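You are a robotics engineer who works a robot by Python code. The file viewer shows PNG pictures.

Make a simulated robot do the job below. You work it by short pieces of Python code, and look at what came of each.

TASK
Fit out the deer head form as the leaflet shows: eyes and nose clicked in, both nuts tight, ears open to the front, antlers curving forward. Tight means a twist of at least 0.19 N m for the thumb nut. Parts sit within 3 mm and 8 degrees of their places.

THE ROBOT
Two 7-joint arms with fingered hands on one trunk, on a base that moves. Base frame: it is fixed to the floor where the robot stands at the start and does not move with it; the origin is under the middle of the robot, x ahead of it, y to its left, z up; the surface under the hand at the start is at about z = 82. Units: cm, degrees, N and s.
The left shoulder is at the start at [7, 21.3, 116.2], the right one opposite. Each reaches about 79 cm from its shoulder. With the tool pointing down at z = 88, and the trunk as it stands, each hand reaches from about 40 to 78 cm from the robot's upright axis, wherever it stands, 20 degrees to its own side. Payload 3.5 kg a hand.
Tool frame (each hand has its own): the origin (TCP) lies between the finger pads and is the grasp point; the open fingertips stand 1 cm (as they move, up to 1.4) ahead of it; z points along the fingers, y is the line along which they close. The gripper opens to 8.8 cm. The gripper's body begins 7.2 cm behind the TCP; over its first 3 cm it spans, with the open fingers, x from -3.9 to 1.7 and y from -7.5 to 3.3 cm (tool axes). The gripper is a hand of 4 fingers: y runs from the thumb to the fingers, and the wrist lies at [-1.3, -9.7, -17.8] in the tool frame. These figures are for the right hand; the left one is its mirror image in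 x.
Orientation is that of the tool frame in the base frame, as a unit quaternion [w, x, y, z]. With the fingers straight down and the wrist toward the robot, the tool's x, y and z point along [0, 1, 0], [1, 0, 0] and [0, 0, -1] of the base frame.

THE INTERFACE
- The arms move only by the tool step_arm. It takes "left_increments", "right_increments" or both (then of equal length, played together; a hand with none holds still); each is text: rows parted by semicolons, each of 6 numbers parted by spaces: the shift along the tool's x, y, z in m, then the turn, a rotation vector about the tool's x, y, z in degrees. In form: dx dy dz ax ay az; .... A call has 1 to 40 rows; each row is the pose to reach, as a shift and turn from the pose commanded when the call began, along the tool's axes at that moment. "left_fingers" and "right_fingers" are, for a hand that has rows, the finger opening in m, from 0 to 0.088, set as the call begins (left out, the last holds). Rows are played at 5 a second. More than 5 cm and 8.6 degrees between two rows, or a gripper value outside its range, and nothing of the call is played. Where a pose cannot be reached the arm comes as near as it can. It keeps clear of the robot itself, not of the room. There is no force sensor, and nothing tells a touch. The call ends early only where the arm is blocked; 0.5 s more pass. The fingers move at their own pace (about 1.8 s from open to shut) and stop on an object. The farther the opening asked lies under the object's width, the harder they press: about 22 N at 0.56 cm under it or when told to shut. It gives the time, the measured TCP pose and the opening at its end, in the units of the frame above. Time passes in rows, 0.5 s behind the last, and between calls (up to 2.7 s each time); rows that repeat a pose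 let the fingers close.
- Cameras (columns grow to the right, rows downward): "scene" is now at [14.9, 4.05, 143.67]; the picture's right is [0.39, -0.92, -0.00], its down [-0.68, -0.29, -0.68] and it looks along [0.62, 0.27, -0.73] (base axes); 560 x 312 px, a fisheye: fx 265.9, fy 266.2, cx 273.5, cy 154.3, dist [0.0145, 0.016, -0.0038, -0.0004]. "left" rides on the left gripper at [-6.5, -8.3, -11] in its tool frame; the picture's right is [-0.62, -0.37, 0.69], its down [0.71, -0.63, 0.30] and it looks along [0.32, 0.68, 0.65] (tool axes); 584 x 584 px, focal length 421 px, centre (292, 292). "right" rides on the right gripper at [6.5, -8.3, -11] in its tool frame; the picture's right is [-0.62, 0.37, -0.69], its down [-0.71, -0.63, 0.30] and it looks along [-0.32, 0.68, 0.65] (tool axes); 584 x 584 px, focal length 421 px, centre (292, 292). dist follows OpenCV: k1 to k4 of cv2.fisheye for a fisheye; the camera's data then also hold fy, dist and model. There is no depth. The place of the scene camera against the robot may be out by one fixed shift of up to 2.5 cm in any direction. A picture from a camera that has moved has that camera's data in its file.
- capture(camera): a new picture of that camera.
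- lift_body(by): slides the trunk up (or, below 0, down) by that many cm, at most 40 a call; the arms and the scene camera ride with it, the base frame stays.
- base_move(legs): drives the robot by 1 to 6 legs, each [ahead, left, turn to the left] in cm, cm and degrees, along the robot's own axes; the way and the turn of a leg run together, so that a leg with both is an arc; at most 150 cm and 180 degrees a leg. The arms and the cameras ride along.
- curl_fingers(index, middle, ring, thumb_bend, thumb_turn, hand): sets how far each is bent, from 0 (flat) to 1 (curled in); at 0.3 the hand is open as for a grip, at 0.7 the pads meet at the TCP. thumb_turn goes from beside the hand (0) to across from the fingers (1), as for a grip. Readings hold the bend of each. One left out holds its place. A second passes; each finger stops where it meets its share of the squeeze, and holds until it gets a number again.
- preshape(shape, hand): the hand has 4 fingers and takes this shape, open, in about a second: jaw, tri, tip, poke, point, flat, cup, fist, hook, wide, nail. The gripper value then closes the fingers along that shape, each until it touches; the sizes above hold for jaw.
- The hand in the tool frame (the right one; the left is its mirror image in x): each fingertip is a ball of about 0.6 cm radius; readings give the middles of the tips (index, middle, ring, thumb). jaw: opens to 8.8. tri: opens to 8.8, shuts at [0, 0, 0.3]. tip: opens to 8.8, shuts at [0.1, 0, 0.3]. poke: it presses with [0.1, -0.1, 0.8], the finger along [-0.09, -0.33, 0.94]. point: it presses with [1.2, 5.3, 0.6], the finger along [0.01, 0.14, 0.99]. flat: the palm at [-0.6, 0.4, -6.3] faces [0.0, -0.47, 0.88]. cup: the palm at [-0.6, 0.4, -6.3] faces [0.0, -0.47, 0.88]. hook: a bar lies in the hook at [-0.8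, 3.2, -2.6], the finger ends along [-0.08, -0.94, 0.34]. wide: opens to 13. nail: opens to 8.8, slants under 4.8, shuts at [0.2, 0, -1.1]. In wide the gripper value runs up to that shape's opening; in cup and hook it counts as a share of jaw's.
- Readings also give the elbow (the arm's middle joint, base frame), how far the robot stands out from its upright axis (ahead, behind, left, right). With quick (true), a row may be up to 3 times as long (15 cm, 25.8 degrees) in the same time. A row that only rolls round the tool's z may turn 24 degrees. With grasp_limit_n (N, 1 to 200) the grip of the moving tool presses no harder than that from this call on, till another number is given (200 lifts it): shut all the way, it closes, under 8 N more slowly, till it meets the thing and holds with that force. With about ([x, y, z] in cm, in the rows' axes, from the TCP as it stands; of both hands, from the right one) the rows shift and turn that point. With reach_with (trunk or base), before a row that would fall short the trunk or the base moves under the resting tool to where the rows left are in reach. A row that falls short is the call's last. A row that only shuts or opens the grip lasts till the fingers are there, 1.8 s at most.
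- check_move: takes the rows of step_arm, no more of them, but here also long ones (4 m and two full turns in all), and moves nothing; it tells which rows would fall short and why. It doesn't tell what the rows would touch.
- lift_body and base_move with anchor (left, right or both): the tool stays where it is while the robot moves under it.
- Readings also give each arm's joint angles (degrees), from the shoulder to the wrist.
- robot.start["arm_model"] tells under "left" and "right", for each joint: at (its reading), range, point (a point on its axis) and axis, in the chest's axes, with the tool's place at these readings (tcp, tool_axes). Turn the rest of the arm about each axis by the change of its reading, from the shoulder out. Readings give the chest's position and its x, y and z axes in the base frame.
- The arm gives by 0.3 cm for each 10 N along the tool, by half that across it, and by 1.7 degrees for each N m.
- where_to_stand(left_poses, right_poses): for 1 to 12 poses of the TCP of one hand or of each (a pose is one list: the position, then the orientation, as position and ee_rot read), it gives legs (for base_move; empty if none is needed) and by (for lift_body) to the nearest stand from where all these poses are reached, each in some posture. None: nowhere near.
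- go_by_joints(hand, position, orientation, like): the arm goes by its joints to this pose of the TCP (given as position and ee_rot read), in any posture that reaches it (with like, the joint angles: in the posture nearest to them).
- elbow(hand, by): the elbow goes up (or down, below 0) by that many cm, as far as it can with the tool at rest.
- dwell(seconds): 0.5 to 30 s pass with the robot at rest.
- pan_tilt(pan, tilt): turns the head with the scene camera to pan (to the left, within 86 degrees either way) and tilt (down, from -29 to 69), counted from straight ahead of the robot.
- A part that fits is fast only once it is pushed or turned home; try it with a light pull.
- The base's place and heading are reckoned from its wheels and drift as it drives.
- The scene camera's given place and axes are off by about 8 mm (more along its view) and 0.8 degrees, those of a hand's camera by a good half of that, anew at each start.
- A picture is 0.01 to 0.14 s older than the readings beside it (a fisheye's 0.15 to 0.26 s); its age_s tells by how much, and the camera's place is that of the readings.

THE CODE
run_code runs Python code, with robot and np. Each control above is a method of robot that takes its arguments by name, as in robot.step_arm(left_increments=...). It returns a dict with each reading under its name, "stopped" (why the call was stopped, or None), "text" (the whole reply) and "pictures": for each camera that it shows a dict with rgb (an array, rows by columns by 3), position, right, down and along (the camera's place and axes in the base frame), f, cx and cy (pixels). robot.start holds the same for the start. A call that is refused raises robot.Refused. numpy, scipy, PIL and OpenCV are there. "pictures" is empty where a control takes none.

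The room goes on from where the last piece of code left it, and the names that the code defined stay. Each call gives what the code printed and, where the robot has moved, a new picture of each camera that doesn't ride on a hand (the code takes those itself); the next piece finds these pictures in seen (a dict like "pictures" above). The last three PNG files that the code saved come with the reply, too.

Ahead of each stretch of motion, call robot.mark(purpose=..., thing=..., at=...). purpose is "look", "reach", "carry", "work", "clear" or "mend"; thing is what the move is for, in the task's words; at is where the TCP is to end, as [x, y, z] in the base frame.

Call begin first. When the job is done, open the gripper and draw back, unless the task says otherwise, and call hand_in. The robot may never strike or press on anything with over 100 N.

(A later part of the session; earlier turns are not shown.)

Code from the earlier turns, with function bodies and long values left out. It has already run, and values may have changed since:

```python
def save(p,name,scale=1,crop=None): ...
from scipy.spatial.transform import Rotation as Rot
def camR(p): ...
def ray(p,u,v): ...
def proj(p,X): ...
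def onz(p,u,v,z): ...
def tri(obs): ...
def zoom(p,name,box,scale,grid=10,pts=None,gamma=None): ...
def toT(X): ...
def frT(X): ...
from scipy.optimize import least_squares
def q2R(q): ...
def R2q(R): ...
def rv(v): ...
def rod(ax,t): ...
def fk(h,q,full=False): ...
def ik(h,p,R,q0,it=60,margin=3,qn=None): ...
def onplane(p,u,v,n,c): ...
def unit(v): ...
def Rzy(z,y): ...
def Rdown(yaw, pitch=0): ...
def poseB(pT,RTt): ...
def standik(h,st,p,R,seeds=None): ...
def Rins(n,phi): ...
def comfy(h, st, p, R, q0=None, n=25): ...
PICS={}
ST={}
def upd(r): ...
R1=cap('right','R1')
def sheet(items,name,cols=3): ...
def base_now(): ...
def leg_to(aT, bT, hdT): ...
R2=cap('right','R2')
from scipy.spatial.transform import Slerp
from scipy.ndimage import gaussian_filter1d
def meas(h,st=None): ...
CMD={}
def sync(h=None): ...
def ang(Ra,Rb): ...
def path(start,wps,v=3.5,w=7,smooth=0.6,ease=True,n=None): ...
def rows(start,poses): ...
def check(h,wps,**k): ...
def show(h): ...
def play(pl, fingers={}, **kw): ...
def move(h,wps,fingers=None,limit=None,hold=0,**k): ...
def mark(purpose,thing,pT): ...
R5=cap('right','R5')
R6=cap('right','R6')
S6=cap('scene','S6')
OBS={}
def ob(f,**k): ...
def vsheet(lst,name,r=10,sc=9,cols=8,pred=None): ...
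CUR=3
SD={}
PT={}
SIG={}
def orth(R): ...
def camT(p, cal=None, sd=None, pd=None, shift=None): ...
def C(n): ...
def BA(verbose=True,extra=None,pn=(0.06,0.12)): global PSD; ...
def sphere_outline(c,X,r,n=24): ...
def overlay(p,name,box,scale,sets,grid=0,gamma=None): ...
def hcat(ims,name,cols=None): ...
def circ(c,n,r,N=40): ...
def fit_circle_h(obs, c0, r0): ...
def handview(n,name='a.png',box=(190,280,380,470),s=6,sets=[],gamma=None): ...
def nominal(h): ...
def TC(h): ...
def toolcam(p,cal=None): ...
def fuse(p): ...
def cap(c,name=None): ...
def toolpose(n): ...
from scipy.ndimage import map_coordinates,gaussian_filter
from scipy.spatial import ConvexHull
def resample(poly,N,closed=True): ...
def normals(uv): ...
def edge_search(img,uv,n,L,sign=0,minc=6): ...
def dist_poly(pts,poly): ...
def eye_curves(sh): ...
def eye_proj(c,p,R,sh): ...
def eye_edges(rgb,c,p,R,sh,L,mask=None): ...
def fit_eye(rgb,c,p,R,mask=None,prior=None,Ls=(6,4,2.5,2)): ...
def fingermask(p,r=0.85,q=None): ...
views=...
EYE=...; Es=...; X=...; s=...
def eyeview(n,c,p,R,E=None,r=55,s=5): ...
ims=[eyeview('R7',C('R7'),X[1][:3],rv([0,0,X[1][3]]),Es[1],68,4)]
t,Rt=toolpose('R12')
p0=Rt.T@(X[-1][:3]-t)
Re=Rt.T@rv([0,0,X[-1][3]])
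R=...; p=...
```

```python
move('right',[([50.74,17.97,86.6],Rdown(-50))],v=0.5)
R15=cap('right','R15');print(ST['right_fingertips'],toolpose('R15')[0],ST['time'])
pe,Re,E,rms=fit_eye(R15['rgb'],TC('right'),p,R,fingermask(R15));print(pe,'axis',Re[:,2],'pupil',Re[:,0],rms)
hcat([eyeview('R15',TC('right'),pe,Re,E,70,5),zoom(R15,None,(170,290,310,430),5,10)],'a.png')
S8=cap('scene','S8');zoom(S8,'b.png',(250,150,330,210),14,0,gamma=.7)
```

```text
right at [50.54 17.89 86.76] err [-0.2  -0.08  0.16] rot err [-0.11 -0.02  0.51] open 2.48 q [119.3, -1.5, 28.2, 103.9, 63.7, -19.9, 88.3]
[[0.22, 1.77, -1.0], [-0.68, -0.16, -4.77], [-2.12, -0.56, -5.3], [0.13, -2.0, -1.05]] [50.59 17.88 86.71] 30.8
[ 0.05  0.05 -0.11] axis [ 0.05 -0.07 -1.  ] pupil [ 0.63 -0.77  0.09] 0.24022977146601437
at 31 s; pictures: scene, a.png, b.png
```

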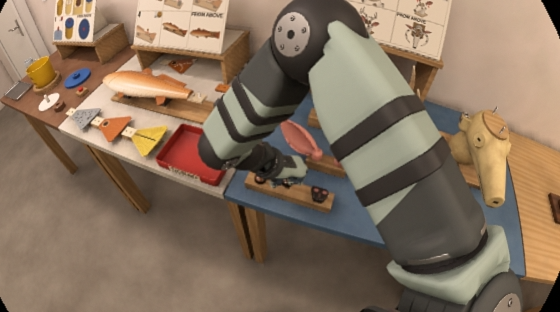

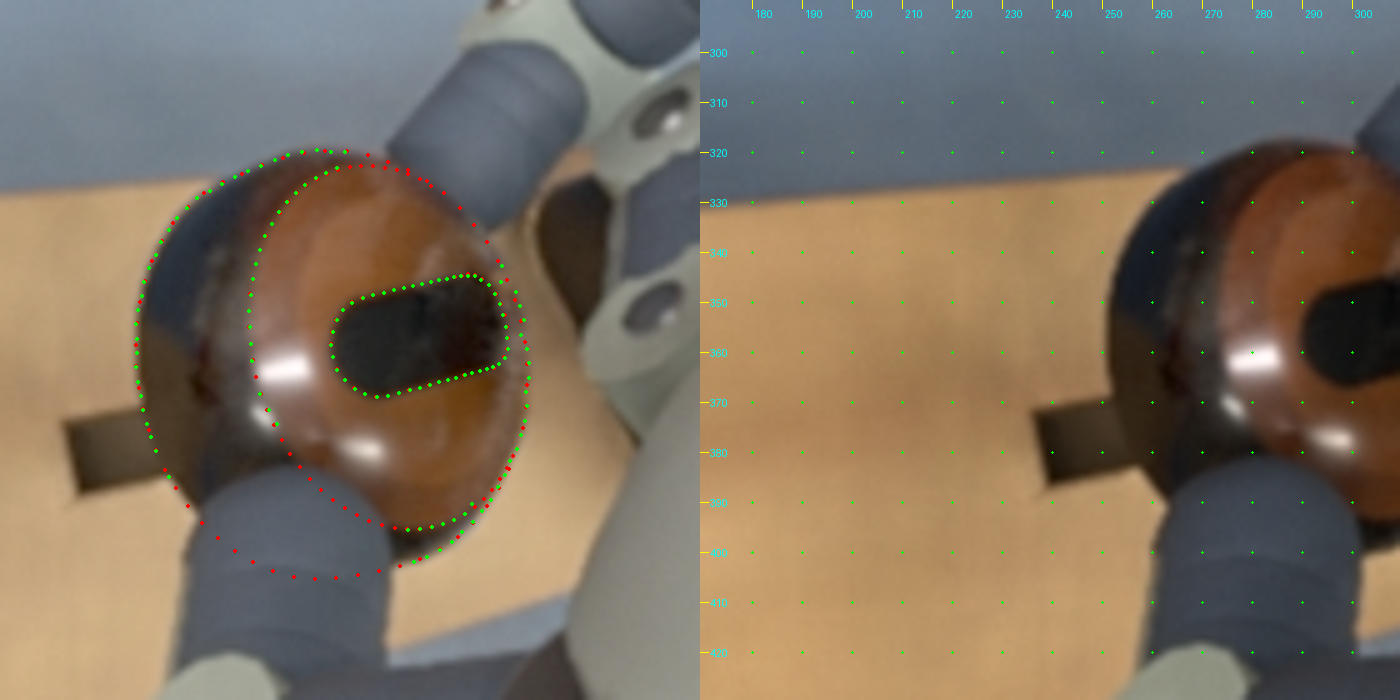

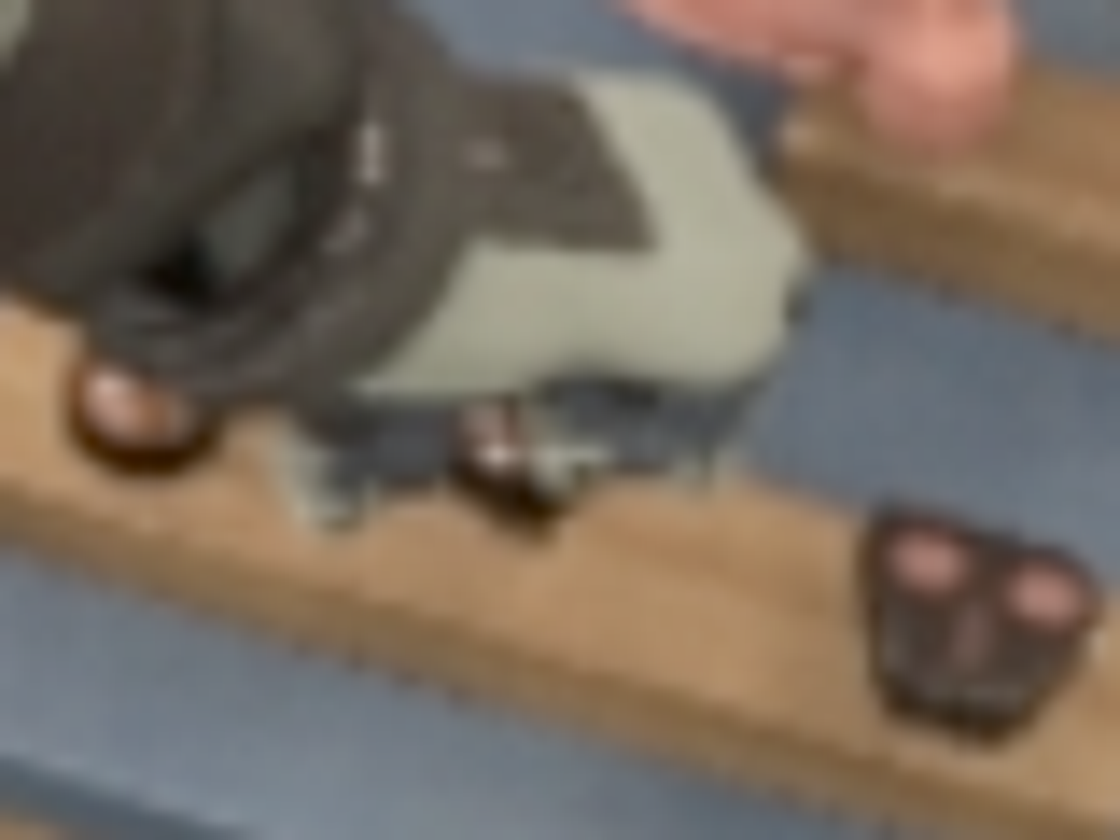

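```python
HELD={'right':(pe,Re)}
ob('sockR',R1=(171.8,338.2));ob('earSL',R1=(126,175));ob('earSR',R1=(234.3,285.5))
def sockframe(az,el,roll=0):
    n=np.array([np.cos(np.radians(el))*np.cos(np.radians(az)),np.cos(np.radians(el))*np.sin(np.radians(az)),np.sin(np.radians(el))])
    x=unit(np.cross([0,0,1],n));return np.array([x,np.cross(n,x),n]).T@rv([0,0,roll])
def rect(p,R,w,h): return np.array([p+R@[sx*w/2,sy*h/2,0] for sx,sy in((1,1),(-1,1),(-1,-1),(1,-1))])
zs=[zoom(R5,None,(500,153,550,203),10,5),zoom(R6,None,(540,88,584,138),10,5),zoom(R1,None,(50,225,100,275),10,5,gamma=1.6),zoom(R1,None,(145,312,195,362),10,5,gamma=1.6),zoom(R2,None,(170,545,220,584),10,5),zoom(S6,None,(450,100,520,210),5,10)]
hcat(zs,'a.png',3)
```

```text
at 31 s; pictures: a.png
```

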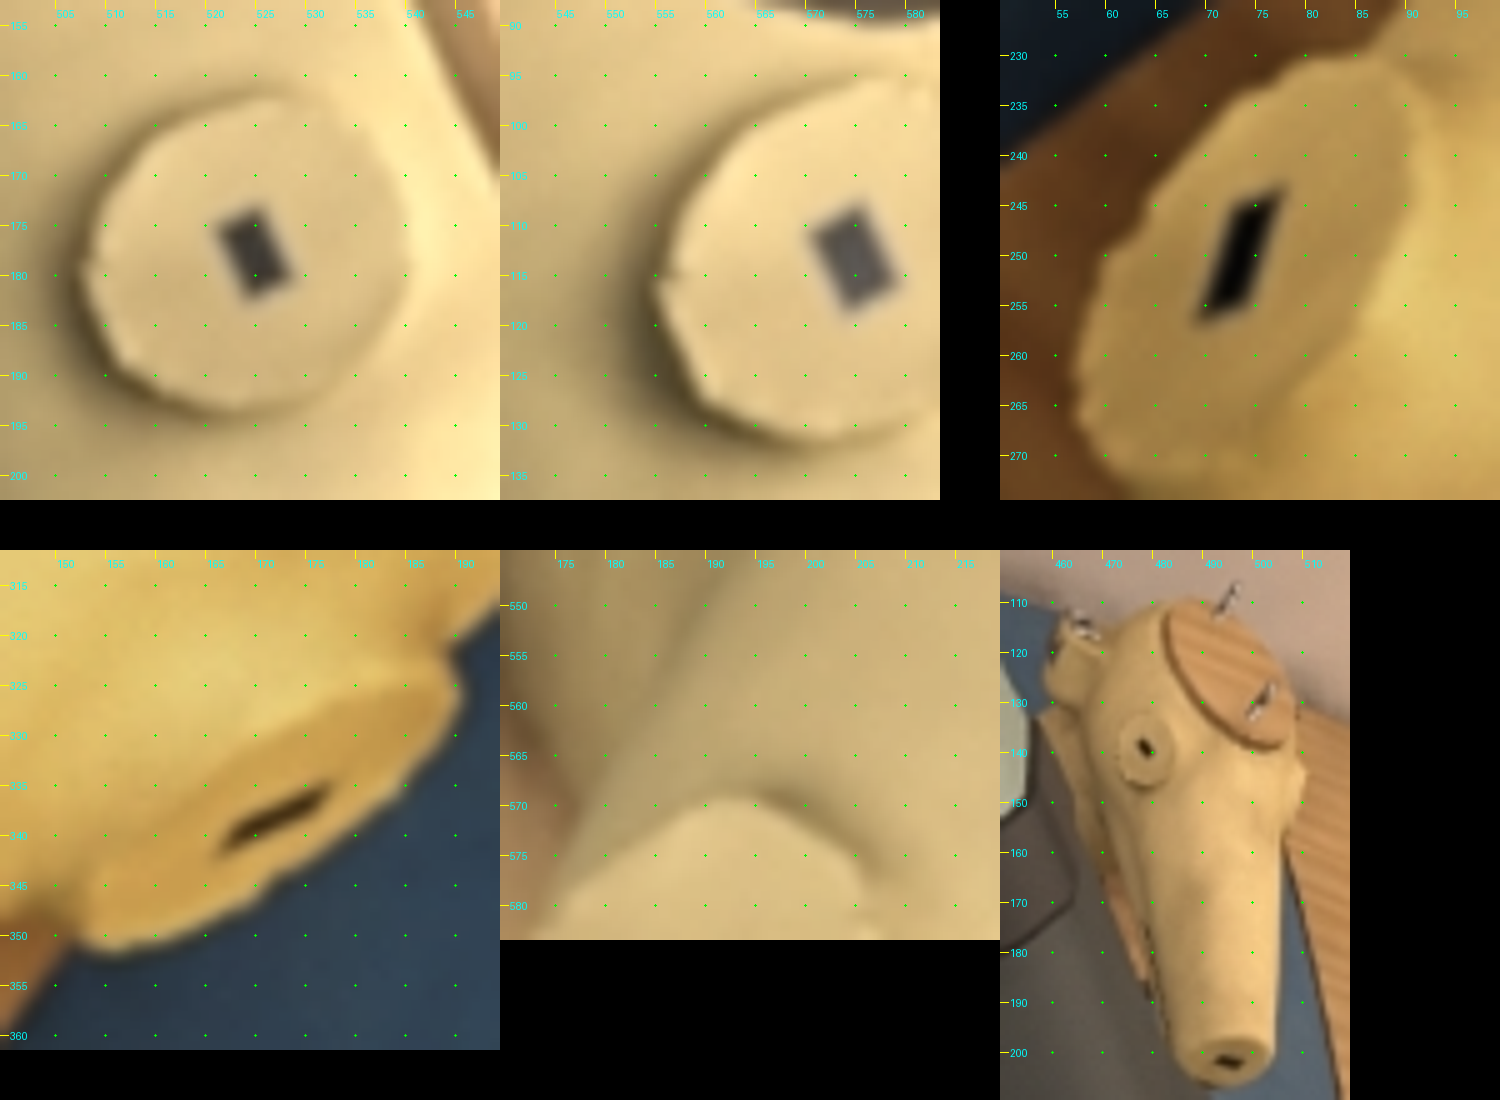

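```python
ob('sockL',S6=(478.6,139));ob('noseS',S0=(401,173),S2=(303.5,117.7),S6=(495.3,201.8))
BA(False)
for f in('sockL','studBt','studFt','baseFL','baseFR','baseBL','noseS'):print(f,PT[f])
cornL={'R1':[(77.8,243),(72.8,245.3),(69.2,257),(74,255)],'R5':[(525.6,172.7),(520.8,175.3),(524,183),(529,180.3)],'R6':[(575.6,107.6),(570,110.6),(574,119.2),(579.8,116.1)]}
padL={'R1':[(86,230.3),(78,231.7),(72.5,235),(64,244.5),(60,250),(57,262),(58,268),(62,272),(80,263.5),(86,255),(91,242),(90.5,235)],
 'R5':[(526,162.3),(518,164.5),(512,169),(508.5,177),(509,184),(512,189.5),(522,193.3),(532,190),(540.5,179),(539,170)],
 'R6':[(577,95.5),(567,98.5),(559.5,106),(556.5,114),(557,121),(560,127.5),(571,131.5),(580,130)]}
padR={'R1':[(190.3,326),(188,332),(183,337),(176,342),(168,347.5),(160,351),(153,350.5),(153,345),(159,339),(167,332),(176,326.5),(186,324.5)]}
cornR={'R1':[(177.8,335),(165.8,342.2)]}
def mirror(p,R,b0,yaw):
    Ry=rv([0,0,yaw]);c=np.array([70,b0,0]);M=Ry@np.diag([1,-1,1])@Ry.T
    return M@(p-c)+c,M@R@np.diag([-1,1,1])
def res(x):
    p=x[:3];R=sockframe(*x[3:6]);w,h,r,b0,yaw=x[6:11];o=[]
    pr,Rr=mirror(p,R,b0,yaw)
    for (pp,RR,cn,pd) in((p,R,cornL,padL),(pr,Rr,cornR,padR)):
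        for n,pts in cn.items():
            uv=proj(C(n),rect(pp,RR,w,h))
            for q_ in pts: o+=list((uv[np.linalg.norm(uv-q_,axis=1).argmin()]-q_)/.4)
        for n,pts in pd.items(): o+=list(dist_poly(np.array(pts,float),proj(C(n),circ(pp,RR[:,2],r,60)))/.8)
    o+=[(b0-PT['studFt'][1])/.1,(yaw+1.2)/.5]
    return np.array(o)
s=least_squares(res,np.r_[PT['sockL'],115,10,0,.9,.6,1.8,-32.85,-1]);print(s.x,np.sqrt(np.mean(s.fun**2)),np.sqrt(np.diag(np.linalg.inv(s.jac.T@s.jac))))
SK=s.x;sL=(SK[:3],sockframe(*SK[3:6]));sR=mirror(*sL,*SK[9:11]);print(sL,sR)
```

```text
rms 0.5544865918323693 prior rms 0.43439911814134835 it 2
  outlier earblkFLt R5 [2.17 0.03]
left [ 0.27  0.04 -0.04 -0.    0.2   0.29] +- [0.25 0.25 0.3  0.23 0.21 0.21]
right [-0.12 -0.02 -0.93 -0.27 -0.09  0.35] +- [0.19 0.14 0.19 0.2  0.15 0.18]
sockL [ 69.37 -27.43  99.52]
studBt [ 78.66 -32.86 105.16]
studFt [ 70.68 -32.73 105.13]
baseFL [ 68.81 -24.05  83.35]
baseFR [ 68.61 -41.12  83.43]
baseBL [ 87.55 -24.53  83.57]
noseS [ 53.91 -32.32  95.88]
[ 69.33 -27.45  99.53 116.37  19.47   0.06   1.07   0.59   1.89 -32.71  -0.98] 0.6633261738867394 [0.01 0.01 0.01 0.75 0.67 1.2  0.02 0.02 0.02 0.01 0.13]
(array([ 69.33, -27.45,  99.53]), array([[-0.9 ,  0.15, -0.42],
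       [-0.44, -0.3 ,  0.84],
       [ 0.  ,  0.94,  0.33]])) (array([ 69.15, -37.95,  99.53]), array([[ 0.88,  0.16, -0.45],
       [-0.47,  0.29, -0.83],
       [-0.  ,  0.94,  0.33]]))
at 31 s; pictures: none, as the robot has not moved
```

```python
def tool_for(part_world,held,out=0):
    pw,Rw=part_world;ph,Rh=held;R=Rw@Rh.T;return pw+Rw[:,2]*out-R@ph,R
FL=rv([0,0,180])
insR=lambda out:tool_for((sR[0],sR[1]@FL),HELD['right'],out)
print(insR(0))
def standpose():
    c,hd=base_now();return (*toT(c)[:2],hd-21.5,c[2])
def xfer(pose,fr,to):
    # pose that rides with the chest from stand fr to stand to
    R=rv([0,0,to[2]-fr[2]]);return R@(np.array(pose[0],float)-[fr[0],fr[1],fr[3]])+[to[0],to[1],to[3]],R@pose[1]
def simulate(h,st,start,wps,q0,pr=True):
    q=np.array(q0,float);Rc=rv([0,0,st[2]]);out=[]
    for p,R in path(start,wps):
        q,e=ik(h,Rc.T@(p-[st[0],st[1],st[3]]),Rc.T@R,q,margin=2);out.append((q,e))
    if pr:
        for q,e in out[::4]+[out[-1]]: print(np.round(q),round(e,2),(Rc@fk(h,q,True)[2][3]+[st[0],st[1],st[3]]).round())
    return out
stB=standpose();stA=(9,-26,5,stB[3]);print(stB)
cur=xfer(CMD['right'],stB,stA);fin=insR(6)
Rm=Slerp([0,1],Rot.from_matrix([cur[1],fin[1]]))(0.6).as_matrix();print(ang(cur[1],fin[1]),Rm)
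mid=(np.array([54,-50,112.]),Rm)
midB=xfer(mid,stA,stB);print(midB)
wp=[([50.3,17.8,96],CMD['right'][1]),([48,15,107],Slerp([0,1],Rot.from_matrix([CMD['right'][1],midB[1]]))(0.4).as_matrix()),midB]
o=simulate('right',stB,CMD['right'],wp,ST['right_joint angles'])
print();o=simulate('right',stA,mid,[fin,insR(0)],o[-1][0])
check('right',wp+[xfer(fin,stA,stB),xfer(insR(0),stA,stB)])
```

```text
(array([ 69.17, -37.87,  99.43]), array([[-0.45,  0.81,  0.37],
       [ 0.48, -0.12,  0.87],
       [ 0.75,  0.57, -0.34]]))
(np.float64(2.7809654729163), np.float64(4.385958394518513), np.float64(43.013746185174696), np.float64(116.22))
118.32301547004533 [[ 0.32  0.79  0.52]
 [ 0.64 -0.58  0.5 ]
 [ 0.7   0.17 -0.7 ]]
(array([ 53.02,  13.19, 112.  ]), array([[-0.14,  0.98,  0.1 ],
       [ 0.7 ,  0.03,  0.71],
       [ 0.7 ,  0.17, -0.7 ]]))
[121.  -1.  28. 104.  64. -22.  87.] 0.0 [ 40.  13. 129.]
[145.   6.  35. 122.  66. -22.  85.] 0.0 [ 37.   5. 139.]
[155.  32.  53. 142.  82.  -4.  76.] 0.83 [ 41.  -8. 139.]
[149.  73.  67. 142.  82.  12.  32.] 3.37 [ 46. -22. 125.]
[ 90.  84. 131. 142.  82.  16.  16.] 2.94 [ 46. -24. 118.]

[ 70.  87. 145. 142.  73.  20.  10.] 2.66 [ 24. -76. 117.]
[ 67.  87.  93. 128. -13.  18. -50.] 0.0 [ 24. -76. 115.]
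[ 61.  64.  89. 101. -29.  -1. -58.] 0.0 [ 33. -70. 109.]
[ 61.  62.  89. 100. -29.  -1. -59.] 0.0 [ 34. -70. 108.]
23 rows: right hand would fall short: row 9, 10, 11, 12, 13, 14, 15, 16, 17, 18, 19, 20, 21, 22 (row 9: joint 4 at its end (1 is at the shoulder); short by 0.5 cm and 4.0 degrees; another posture of the arm reaches the last pose; with reach_with the robot looks for a place from which the rows are in reach)
right fingertips at the last pose, as now bent (base frame): [[42.9, 51.2, 101.0], [44.6, 47.2, 100.5], [45.6, 46.8, 99.5], [41.0, 48.6, 98.8]]
at 31 s; pictures: scene
```

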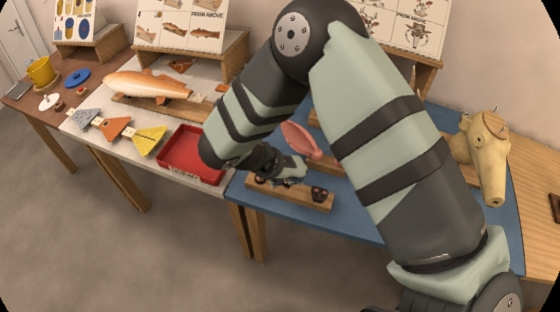

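```python
midB=(np.array([58,17,113.]),Rdown(35,20))
mid=xfer(midB,stB,stA);print(mid[0])
wp=[([50.5,17.8,96],Rdown(-45)),([52,17.5,107],Rdown(-10,5)),midB]
o=simulate('right',stB,CMD['right'],wp,ST['right_joint angles'])
fin=insR(6);m2=(np.array([63.5,-47,107]),Slerp([0,1],Rot.from_matrix([mid[1],fin[1]]))(0.75).as_matrix())
print();o=simulate('right',stA,mid,[m2,fin,insR(0)],o[-1][0])
check('right',wp+[xfer(x,stA,stB) for x in(m2,fin,insR(0))])
```

```text
[ 60.27 -50.07 113.  ]
[121.  -1.  28. 104.  64. -21.  87.] 0.0 [ 40.  13. 129.]
[143.   2.  31. 116.  65. -22.  70.] 0.0 [ 36.   7. 138.]
[159.  10.  31. 126.  61. -10.  44.] 0.0 [ 34.  -1. 143.]
[168.  29.  25. 131.  52.  11.  11.] 0.0 [ 37. -11. 142.]
[168.  50.  31. 130.  54.  16. -17.] 0.01 [ 42. -18. 135.]

[168.  53.  30. 130.  52.  18. -19.] 0.0 [ 26. -69. 134.]
[163.  83.  24. 129.  27.  19. -44.] 0.01 [ 24. -75. 120.]
[126.  71.  19. 114. -36.   5. -49.] 0.0 [ 30. -73. 120.]
[ 96.  50.  32.  96. -57.  10. -43.] 0.0 [ 40. -66. 116.]
[ 96.  50.  32.  96. -57.  10. -43.] 0.0 [ 40. -66. 116.]
27 rows: every row is in reach
right fingertips at the last pose, as now bent (base frame): [[42.9, 51.2, 101.0], [44.6, 47.2, 100.5], [45.6, 46.8, 99.5], [41.0, 48.6, 98.8]]
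at 31 s; pictures: scene
```

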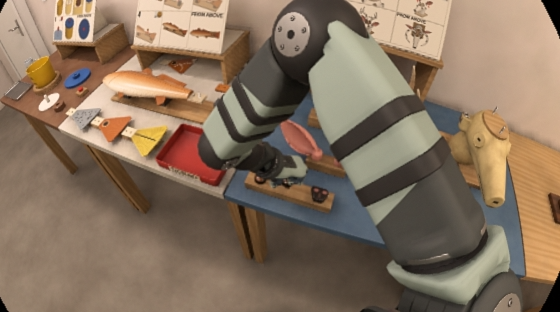

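```python
mark('carry','eye',insR(0)[0])
move('right',wp,v=3,w=6.5)
R16=cap('right','R16')
pe,Re,E,rms=fit_eye(R16['rgb'],TC('right'),*HELD['right'],fingermask(R16));print(pe,'axis',Re[:,2],'pupil',Re[:,0],rms)
def drive(aT,bT,hdT,**k):
    global CUR
    l=leg_to(aT,bT,hdT);print('leg',l);old=standpose()
    r=upd(robot.base_move(legs=[l],**k));SD[CUR]=np.zeros(6);CUR+=1;new=standpose();print('stand',np.array(new));sync();return r
if ST['right_opening']>2 and rms<0.6:
    HELD['right']=(pe,Re)
    drive(9,-26,5)
    upd(robot.pan_tilt(pan=-3,tilt=45))
    R17=cap('right','R17');L1=cap('left','L1');S9=cap('scene','S9')
    zoom(R17,'a.png',(0,0,584,584),2,20);zoom(L1,'b.png',(0,0,584,584),2,20);zoom(S9,'c.png',(0,0,560,312),3,20)
```

```text
right at [ 57.82  16.91 113.  ] err [-0.18 -0.09  0.  ] rot err [0.21 0.13 0.02] open 2.46 q [164.3, 54.4, 38.7, 130.7, 60.7, 17.1, -16.8]
[ 0.15 -0.   -0.23] axis [ 0.04 -0.11 -0.99] pupil [ 0.62 -0.77  0.11] 0.4203713475164132
leg [-6.775397128617166, -30.706597945256313, -38.013746185174696]
stand [  8.89 -26.02   5.58 116.12]
at 39 s; pictures: scene, a.png, b.png, c.png
```

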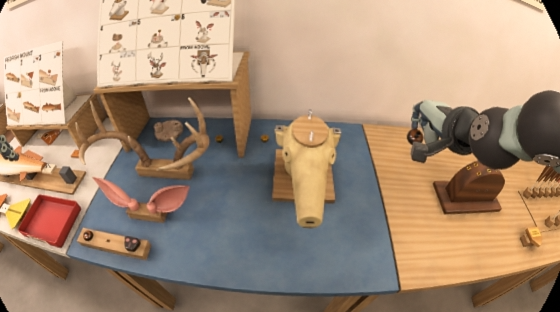

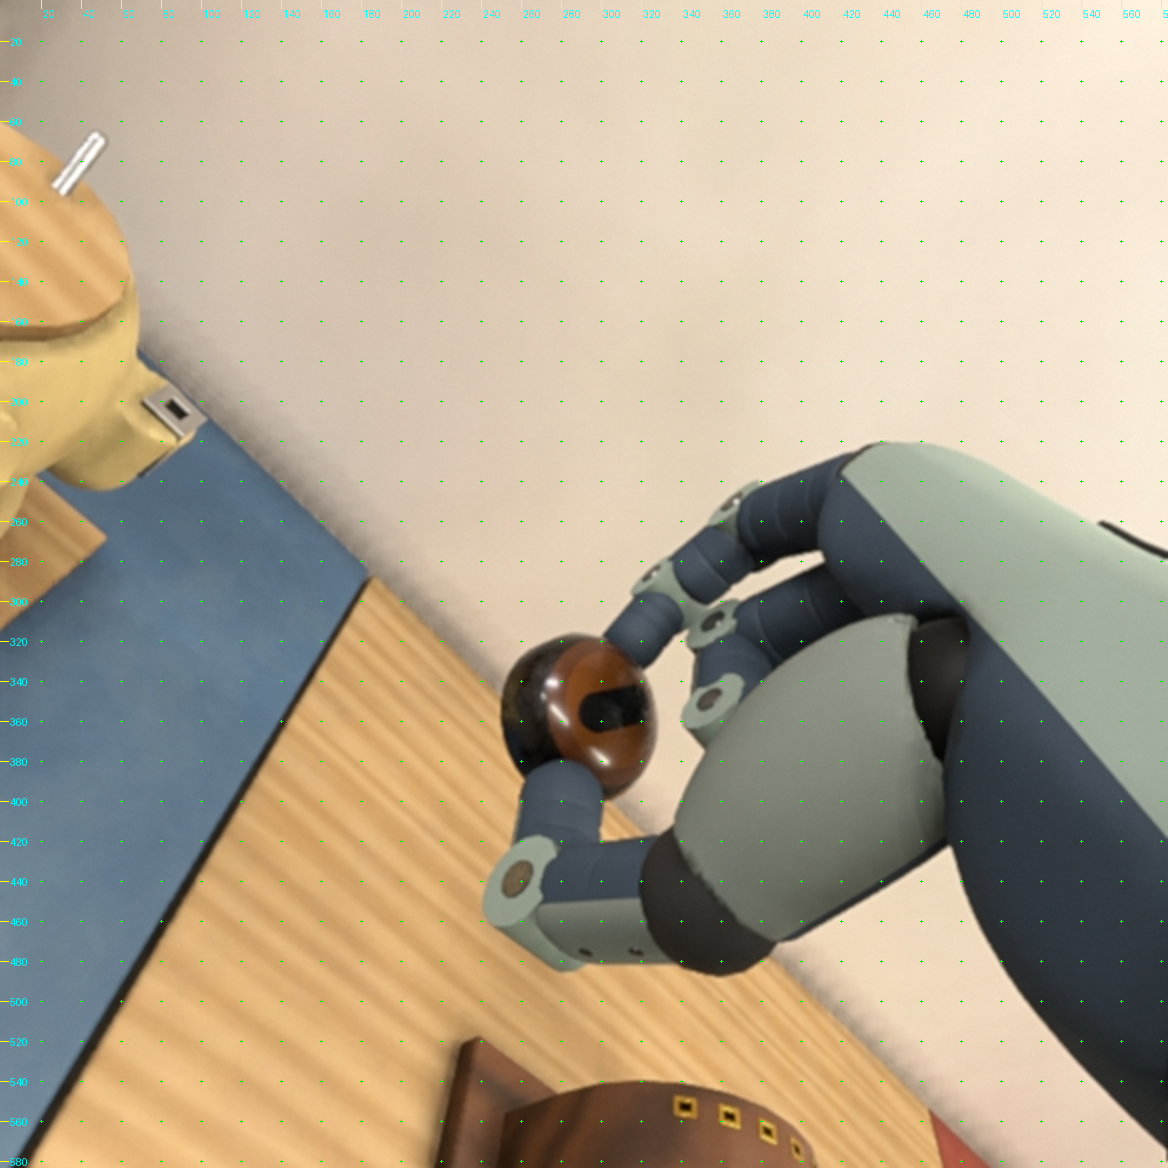

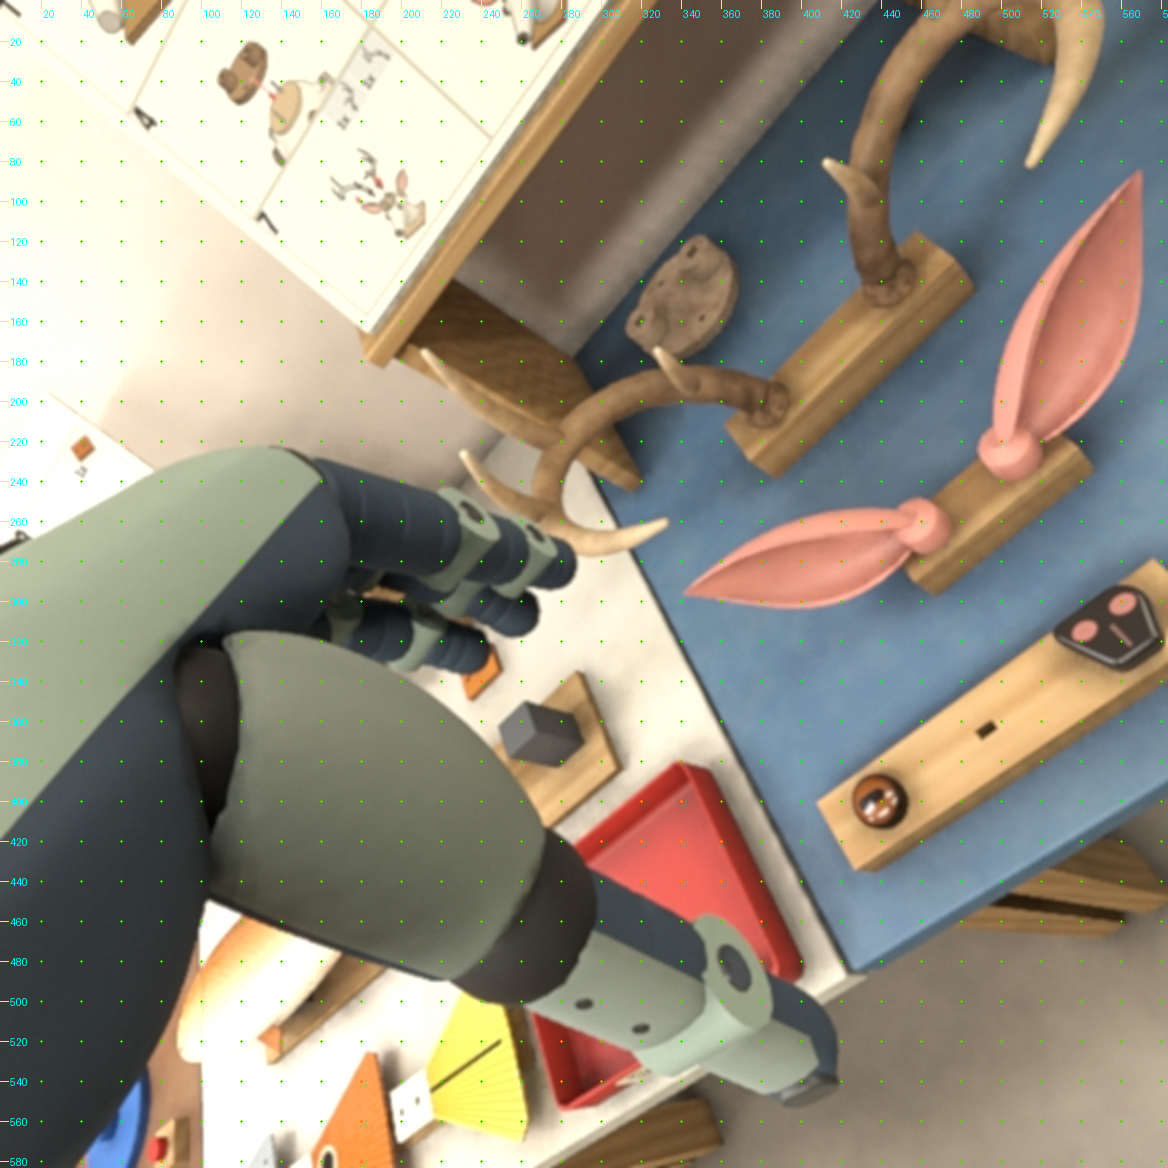

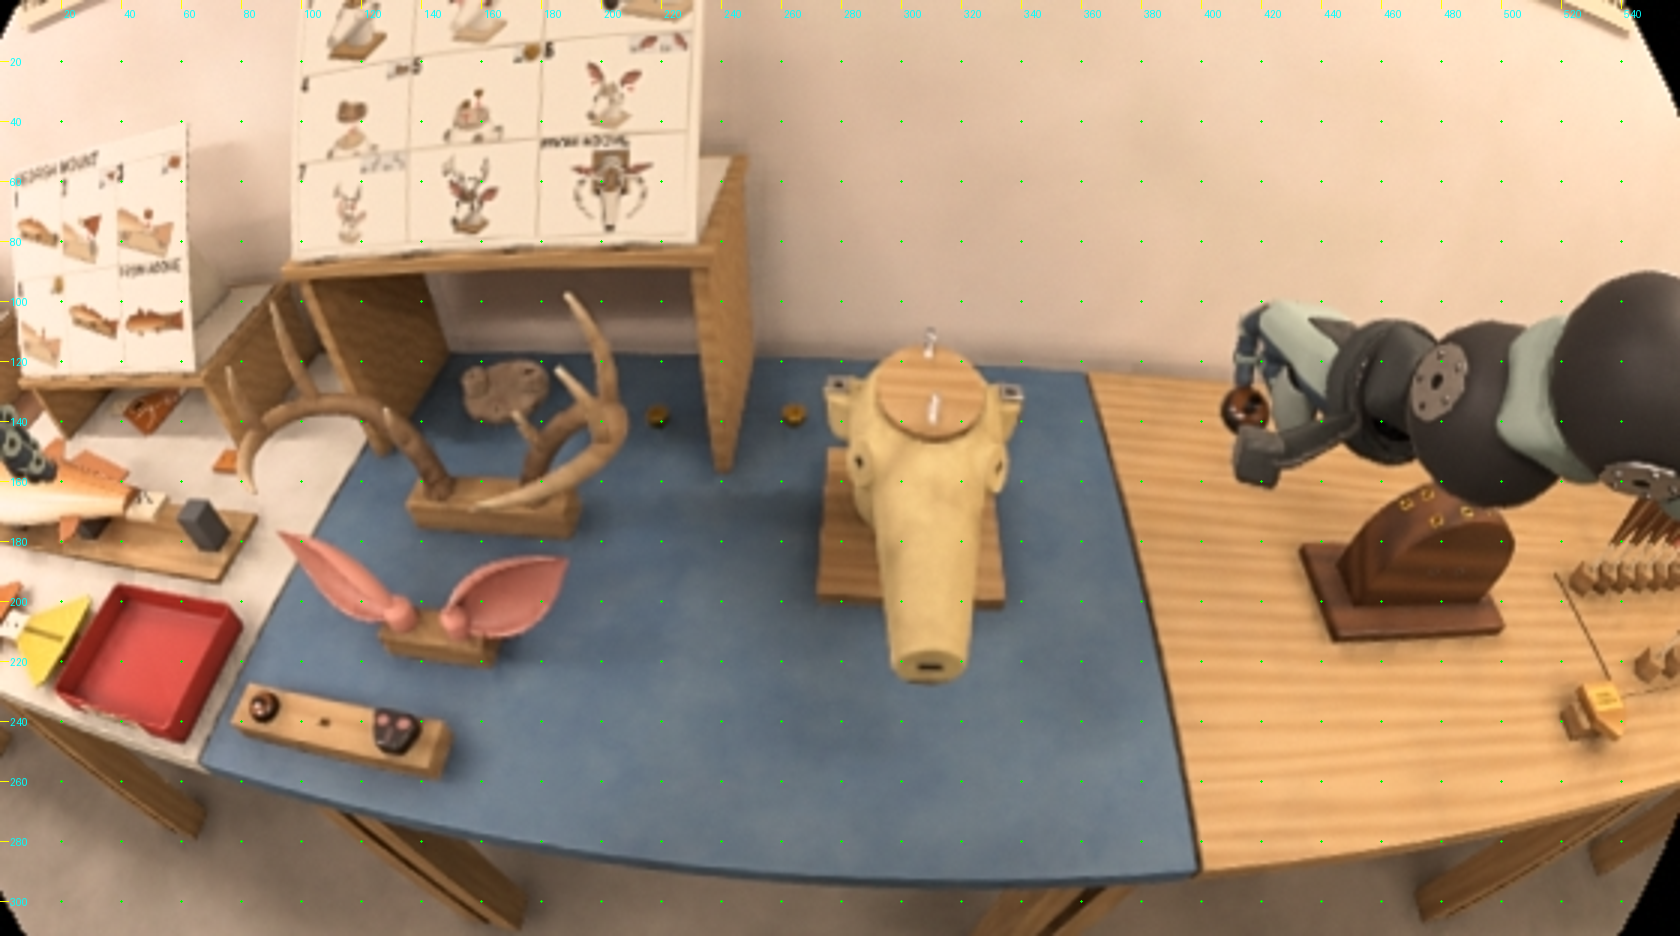

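```python
ob('earSR',R17=(87.5,204),S9=(336,130));ob('earSL',S9=(279.5,127.5));ob('studBt',R17=(49,68));ob('baseBR',R17=(52.5,268),R0=(49,60));ob('tabBR',R17=(186,288),S9=(362,124))
ob('earLtip',L1=(341,297));ob('earRtip',L1=(569,84));ob('antLbrow',L1=(329,175));ob('antRbrow',L1=(413,81));ob('nosL',L1=(541.7,314.5));ob('nosR',L1=(561,301))
ob('skHB',L1=(323,149));ob('skHF',L1=(359,163));ob('pedR',L1=(346,125));ob('pedL',L1=(317.5,162.5));ob('antblkFRb',L1=(486,143));ob('earblkFRb',L1=(546,233));ob('earblkFLb',L1=(466,297));ob('eblkBR',L1=(577,279))
ob('antLg2',L1=(213,176),R3=(227,310.5));ob('antLg3',L1=(231,227),R3=(109,298));ob('antLtip',L1=(331,261),R4=(232.5,186.5),L0=(368,315));ob('antRtip',L1=(515,81),L0=(479.5,91),R5=(490,168))
ob('sockL',S9=(286,153.7));ob('sockR',S9=(332.6,155.3));ob('noseS',S9=(309.7,221.7));ob('nut2',S9=(264.3,137.2));ob('nut1',S9=(218.7,137.3));ob('baseFL',S9=(272.3,198.5));ob('baseFR',S9=(334.3,199.7))
ob('pup1',L1=(438.5,400.5));SIG['pup1']=2;SIG['pup2']=1.5;SIG['antLtip']=1.2;SIG['antRtip']=1.2
BA(False);print(SD[3]);print(PT['sockR'],PT['sockL'])
vsheet([(f,p) for f in OBS for p in OBS[f] if p in('R17','L1','S9')],'a.png')
def Tstand(s):
    sd=SD[s];Rs=rv(sd[3:]);c=np.array([40,0,90.]);return lambda pose:(Rs@(np.array(pose[0])-c)+c+sd[:3],Rs@pose[1])
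sL3,sR3=sL,sR
sL,sR=Tstand(3)(sL3),Tstand(3)(sR3);print(sR[0],sL[0])
fin=insR(7);m2=(np.array([63.5,-47,107]),Slerp([0,1],Rot.from_matrix([CMD['right'][1],fin[1]]))(0.7).as_matrix())
move('right',[m2],v=3,w=6.5);R18=cap('right','R18')
move('right',[fin],v=3,w=6.5);R19=cap('right','R19')
zoom(R18,'b.png',(0,0,584,584),2,20);zoom(R19,'c.png',(0,0,584,584),2,20)
```

```text
rms 1.3644024330457836 prior rms 0.44999875557698377 it 11
  outlier baseBL L0 [-2.08  0.14]
  outlier skHB L1 [ 6.07 -7.31]
  outlier skHF L1 [-8.99 -3.85]
  outlier pedL L1 [ 0.91 -1.81]
  outlier earblkFLb L1 [1.97 0.19]
  outlier pup1 L1 [-1.16 -1.67]
  outlier pup1 R5 [1.72 0.94]
  outlier earblkFLt R5 [2.63 0.13]
  outlier antRtip R5 [-0.18  2.02]
left [ 0.14  0.27 -0.03  0.06  0.4   0.41] +- [0.23 0.21 0.28 0.21 0.18 0.19]
right [-0.2  -0.03 -0.85 -0.3  -0.1   0.42] +- [0.18 0.13 0.18 0.18 0.15 0.18]
[-1.    0.19  0.05 -0.01 -0.03  0.96]
[ 68.43 -37.02  99.94] [ 68.72 -26.59  99.5 ]
[ 68.78 -37.26  99.59] [ 68.78 -26.75  99.59]
right at [ 63.34 -46.92 107.15] err [-0.16  0.08  0.15] rot err [ 0.01 -0.24 -0.02] open 2.48 q [138.3, 89.2, 36.2, 123.1, 6.5, 7.9, -53.4]
right at [ 65.9  -42.84 101.76] err [0.01 0.15 0.03] rot err [-0.3  -0.14  0.13] open 2.48 q [105.8, 67.3, 32.1, 106.1, -45.4, -1.6, -46.9]
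at 44 s; pictures: scene, a.png, b.png, c.png
```

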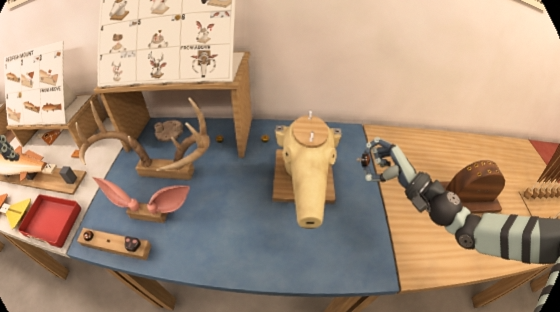

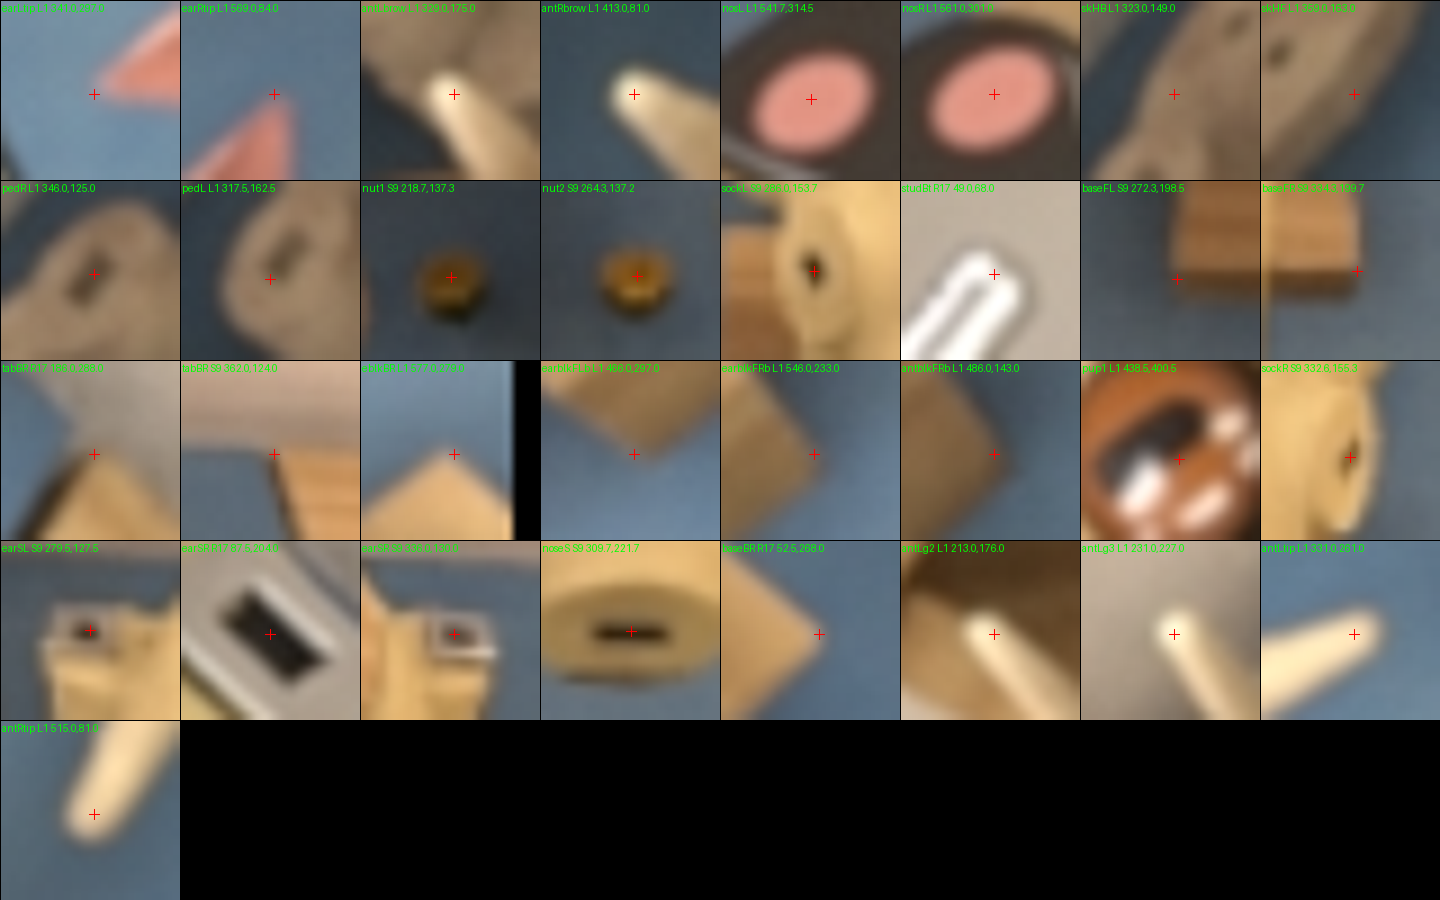

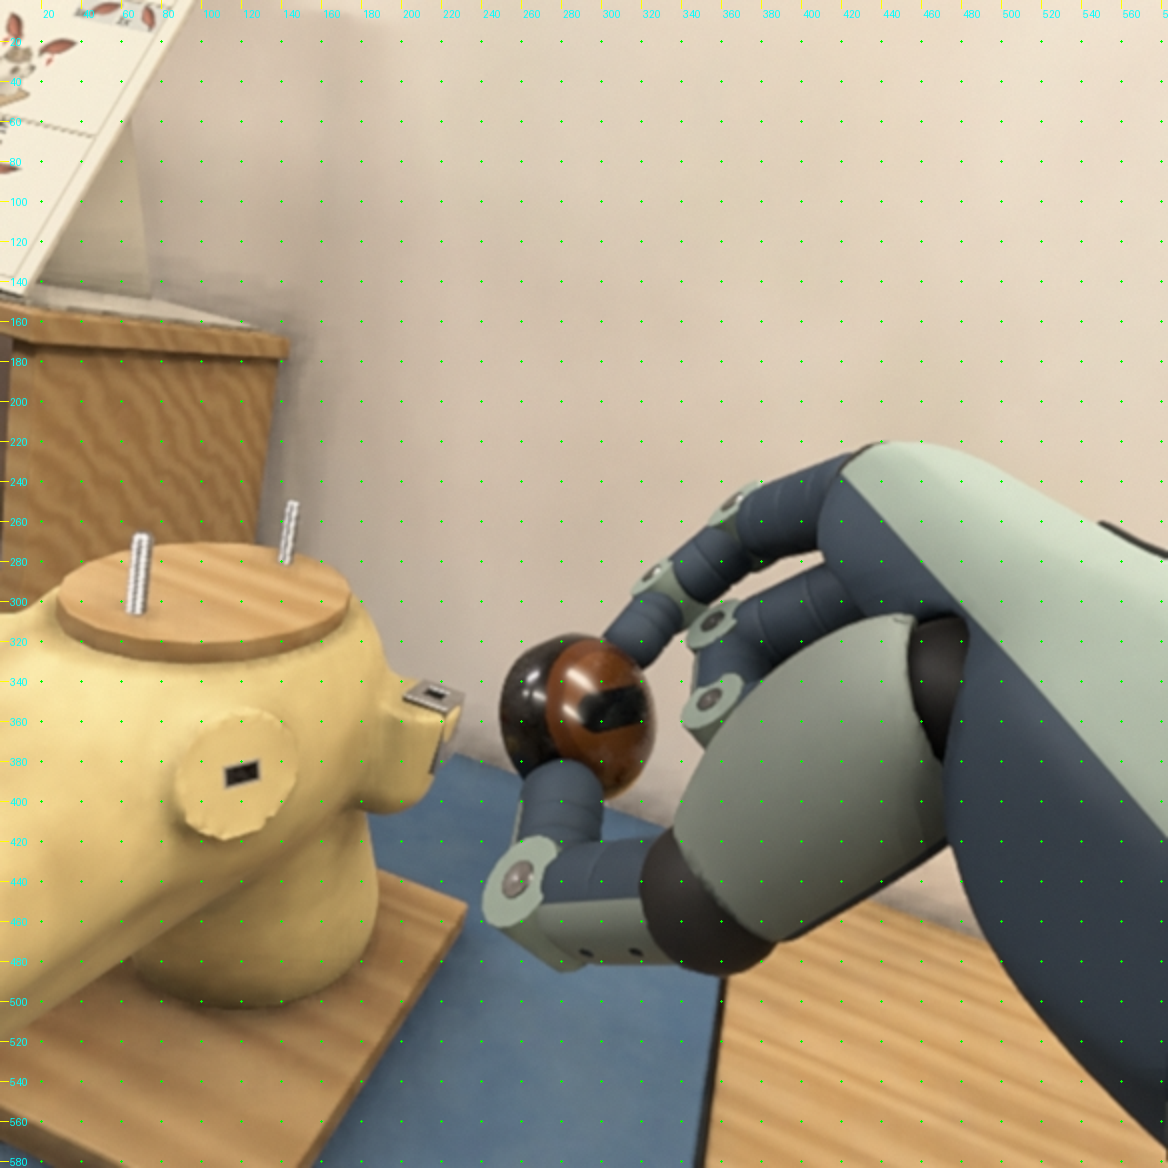

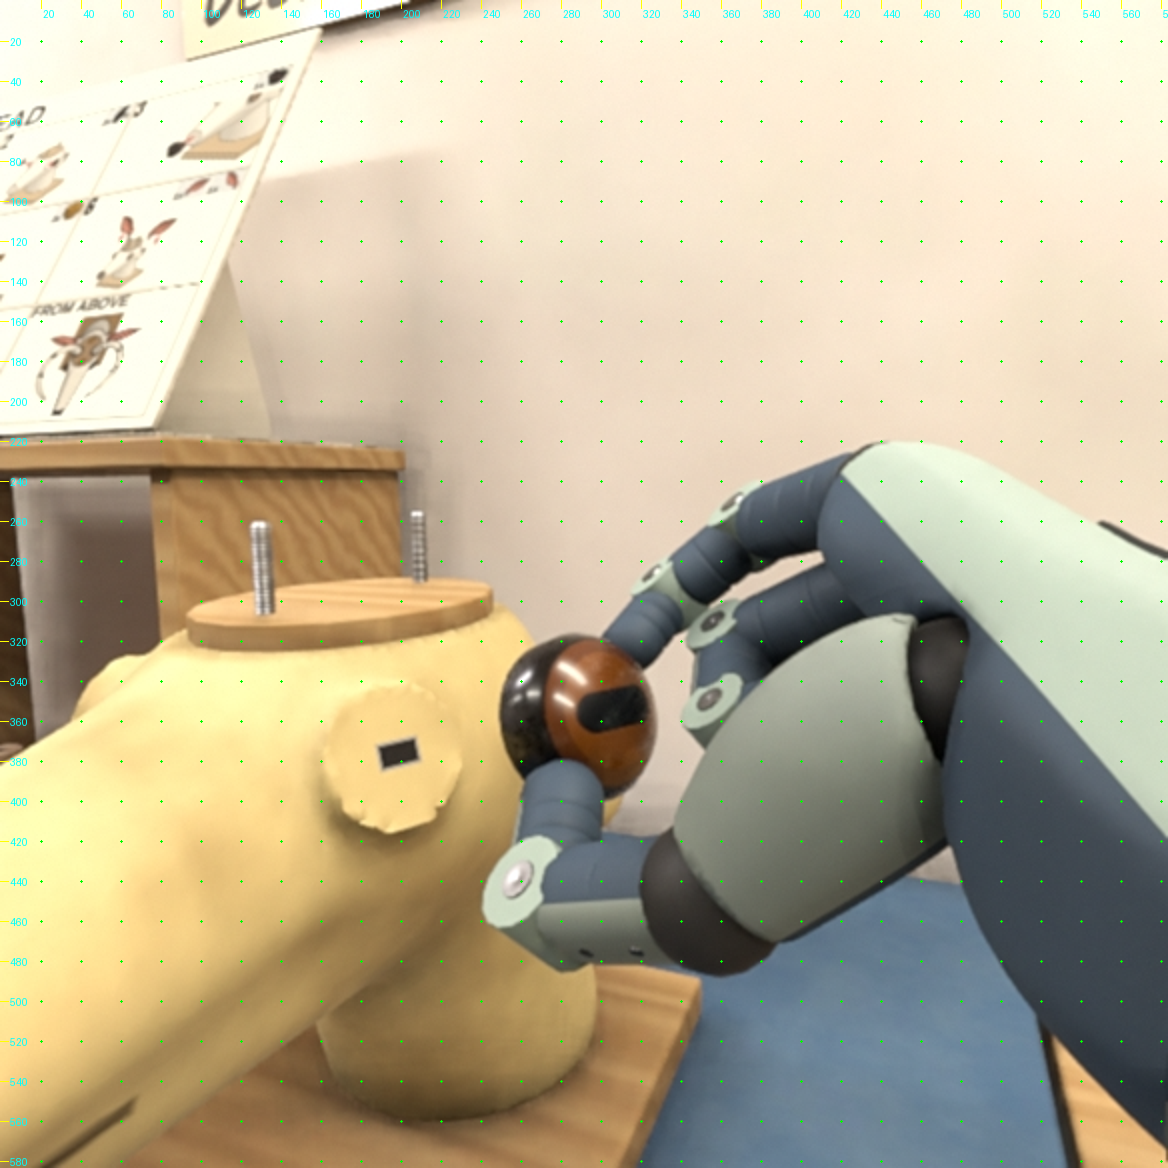

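```python
ob('skHB',L1=(330,141.3));ob('skHF',L1=(350.8,158.3));ob('pedL',L1=(319,159.8));ob('pedR',L1=(345.3,125.5));ob('earblkFLb',L1=(467.8,297.3));ob('pup1',L1=(436.3,398.5));ob('antblkFRb',L1=(487.5,143));ob('earblkFRb',L1=(547,233.3));ob('antLbrow',L1=(328.3,175));ob('eblkBR',L1=(576.5,278.5));ob('antLg2',L1=(211.7,175.7));ob('earLtip',L1=(341,296));ob('studBt',R17=(48.8,68.2));del OBS['earblkFLt']['R5']
S10=cap('scene','S10')
hcat([zoom(R18,None,(95,360,145,410),10,5),zoom(R19,None,(174,351,224,401),10,5),zoom(S10,None,(345,130,395,180),10,5,gamma=.7),
 zoom(R18,None,(55,240,165,315),4.5,10),zoom(R19,None,(115,240,225,315),4.5,10),zoom(R18,None,(192,322,242,372),10,5)],'a.png',3)
```

```text
at 44 s; pictures: a.png
```

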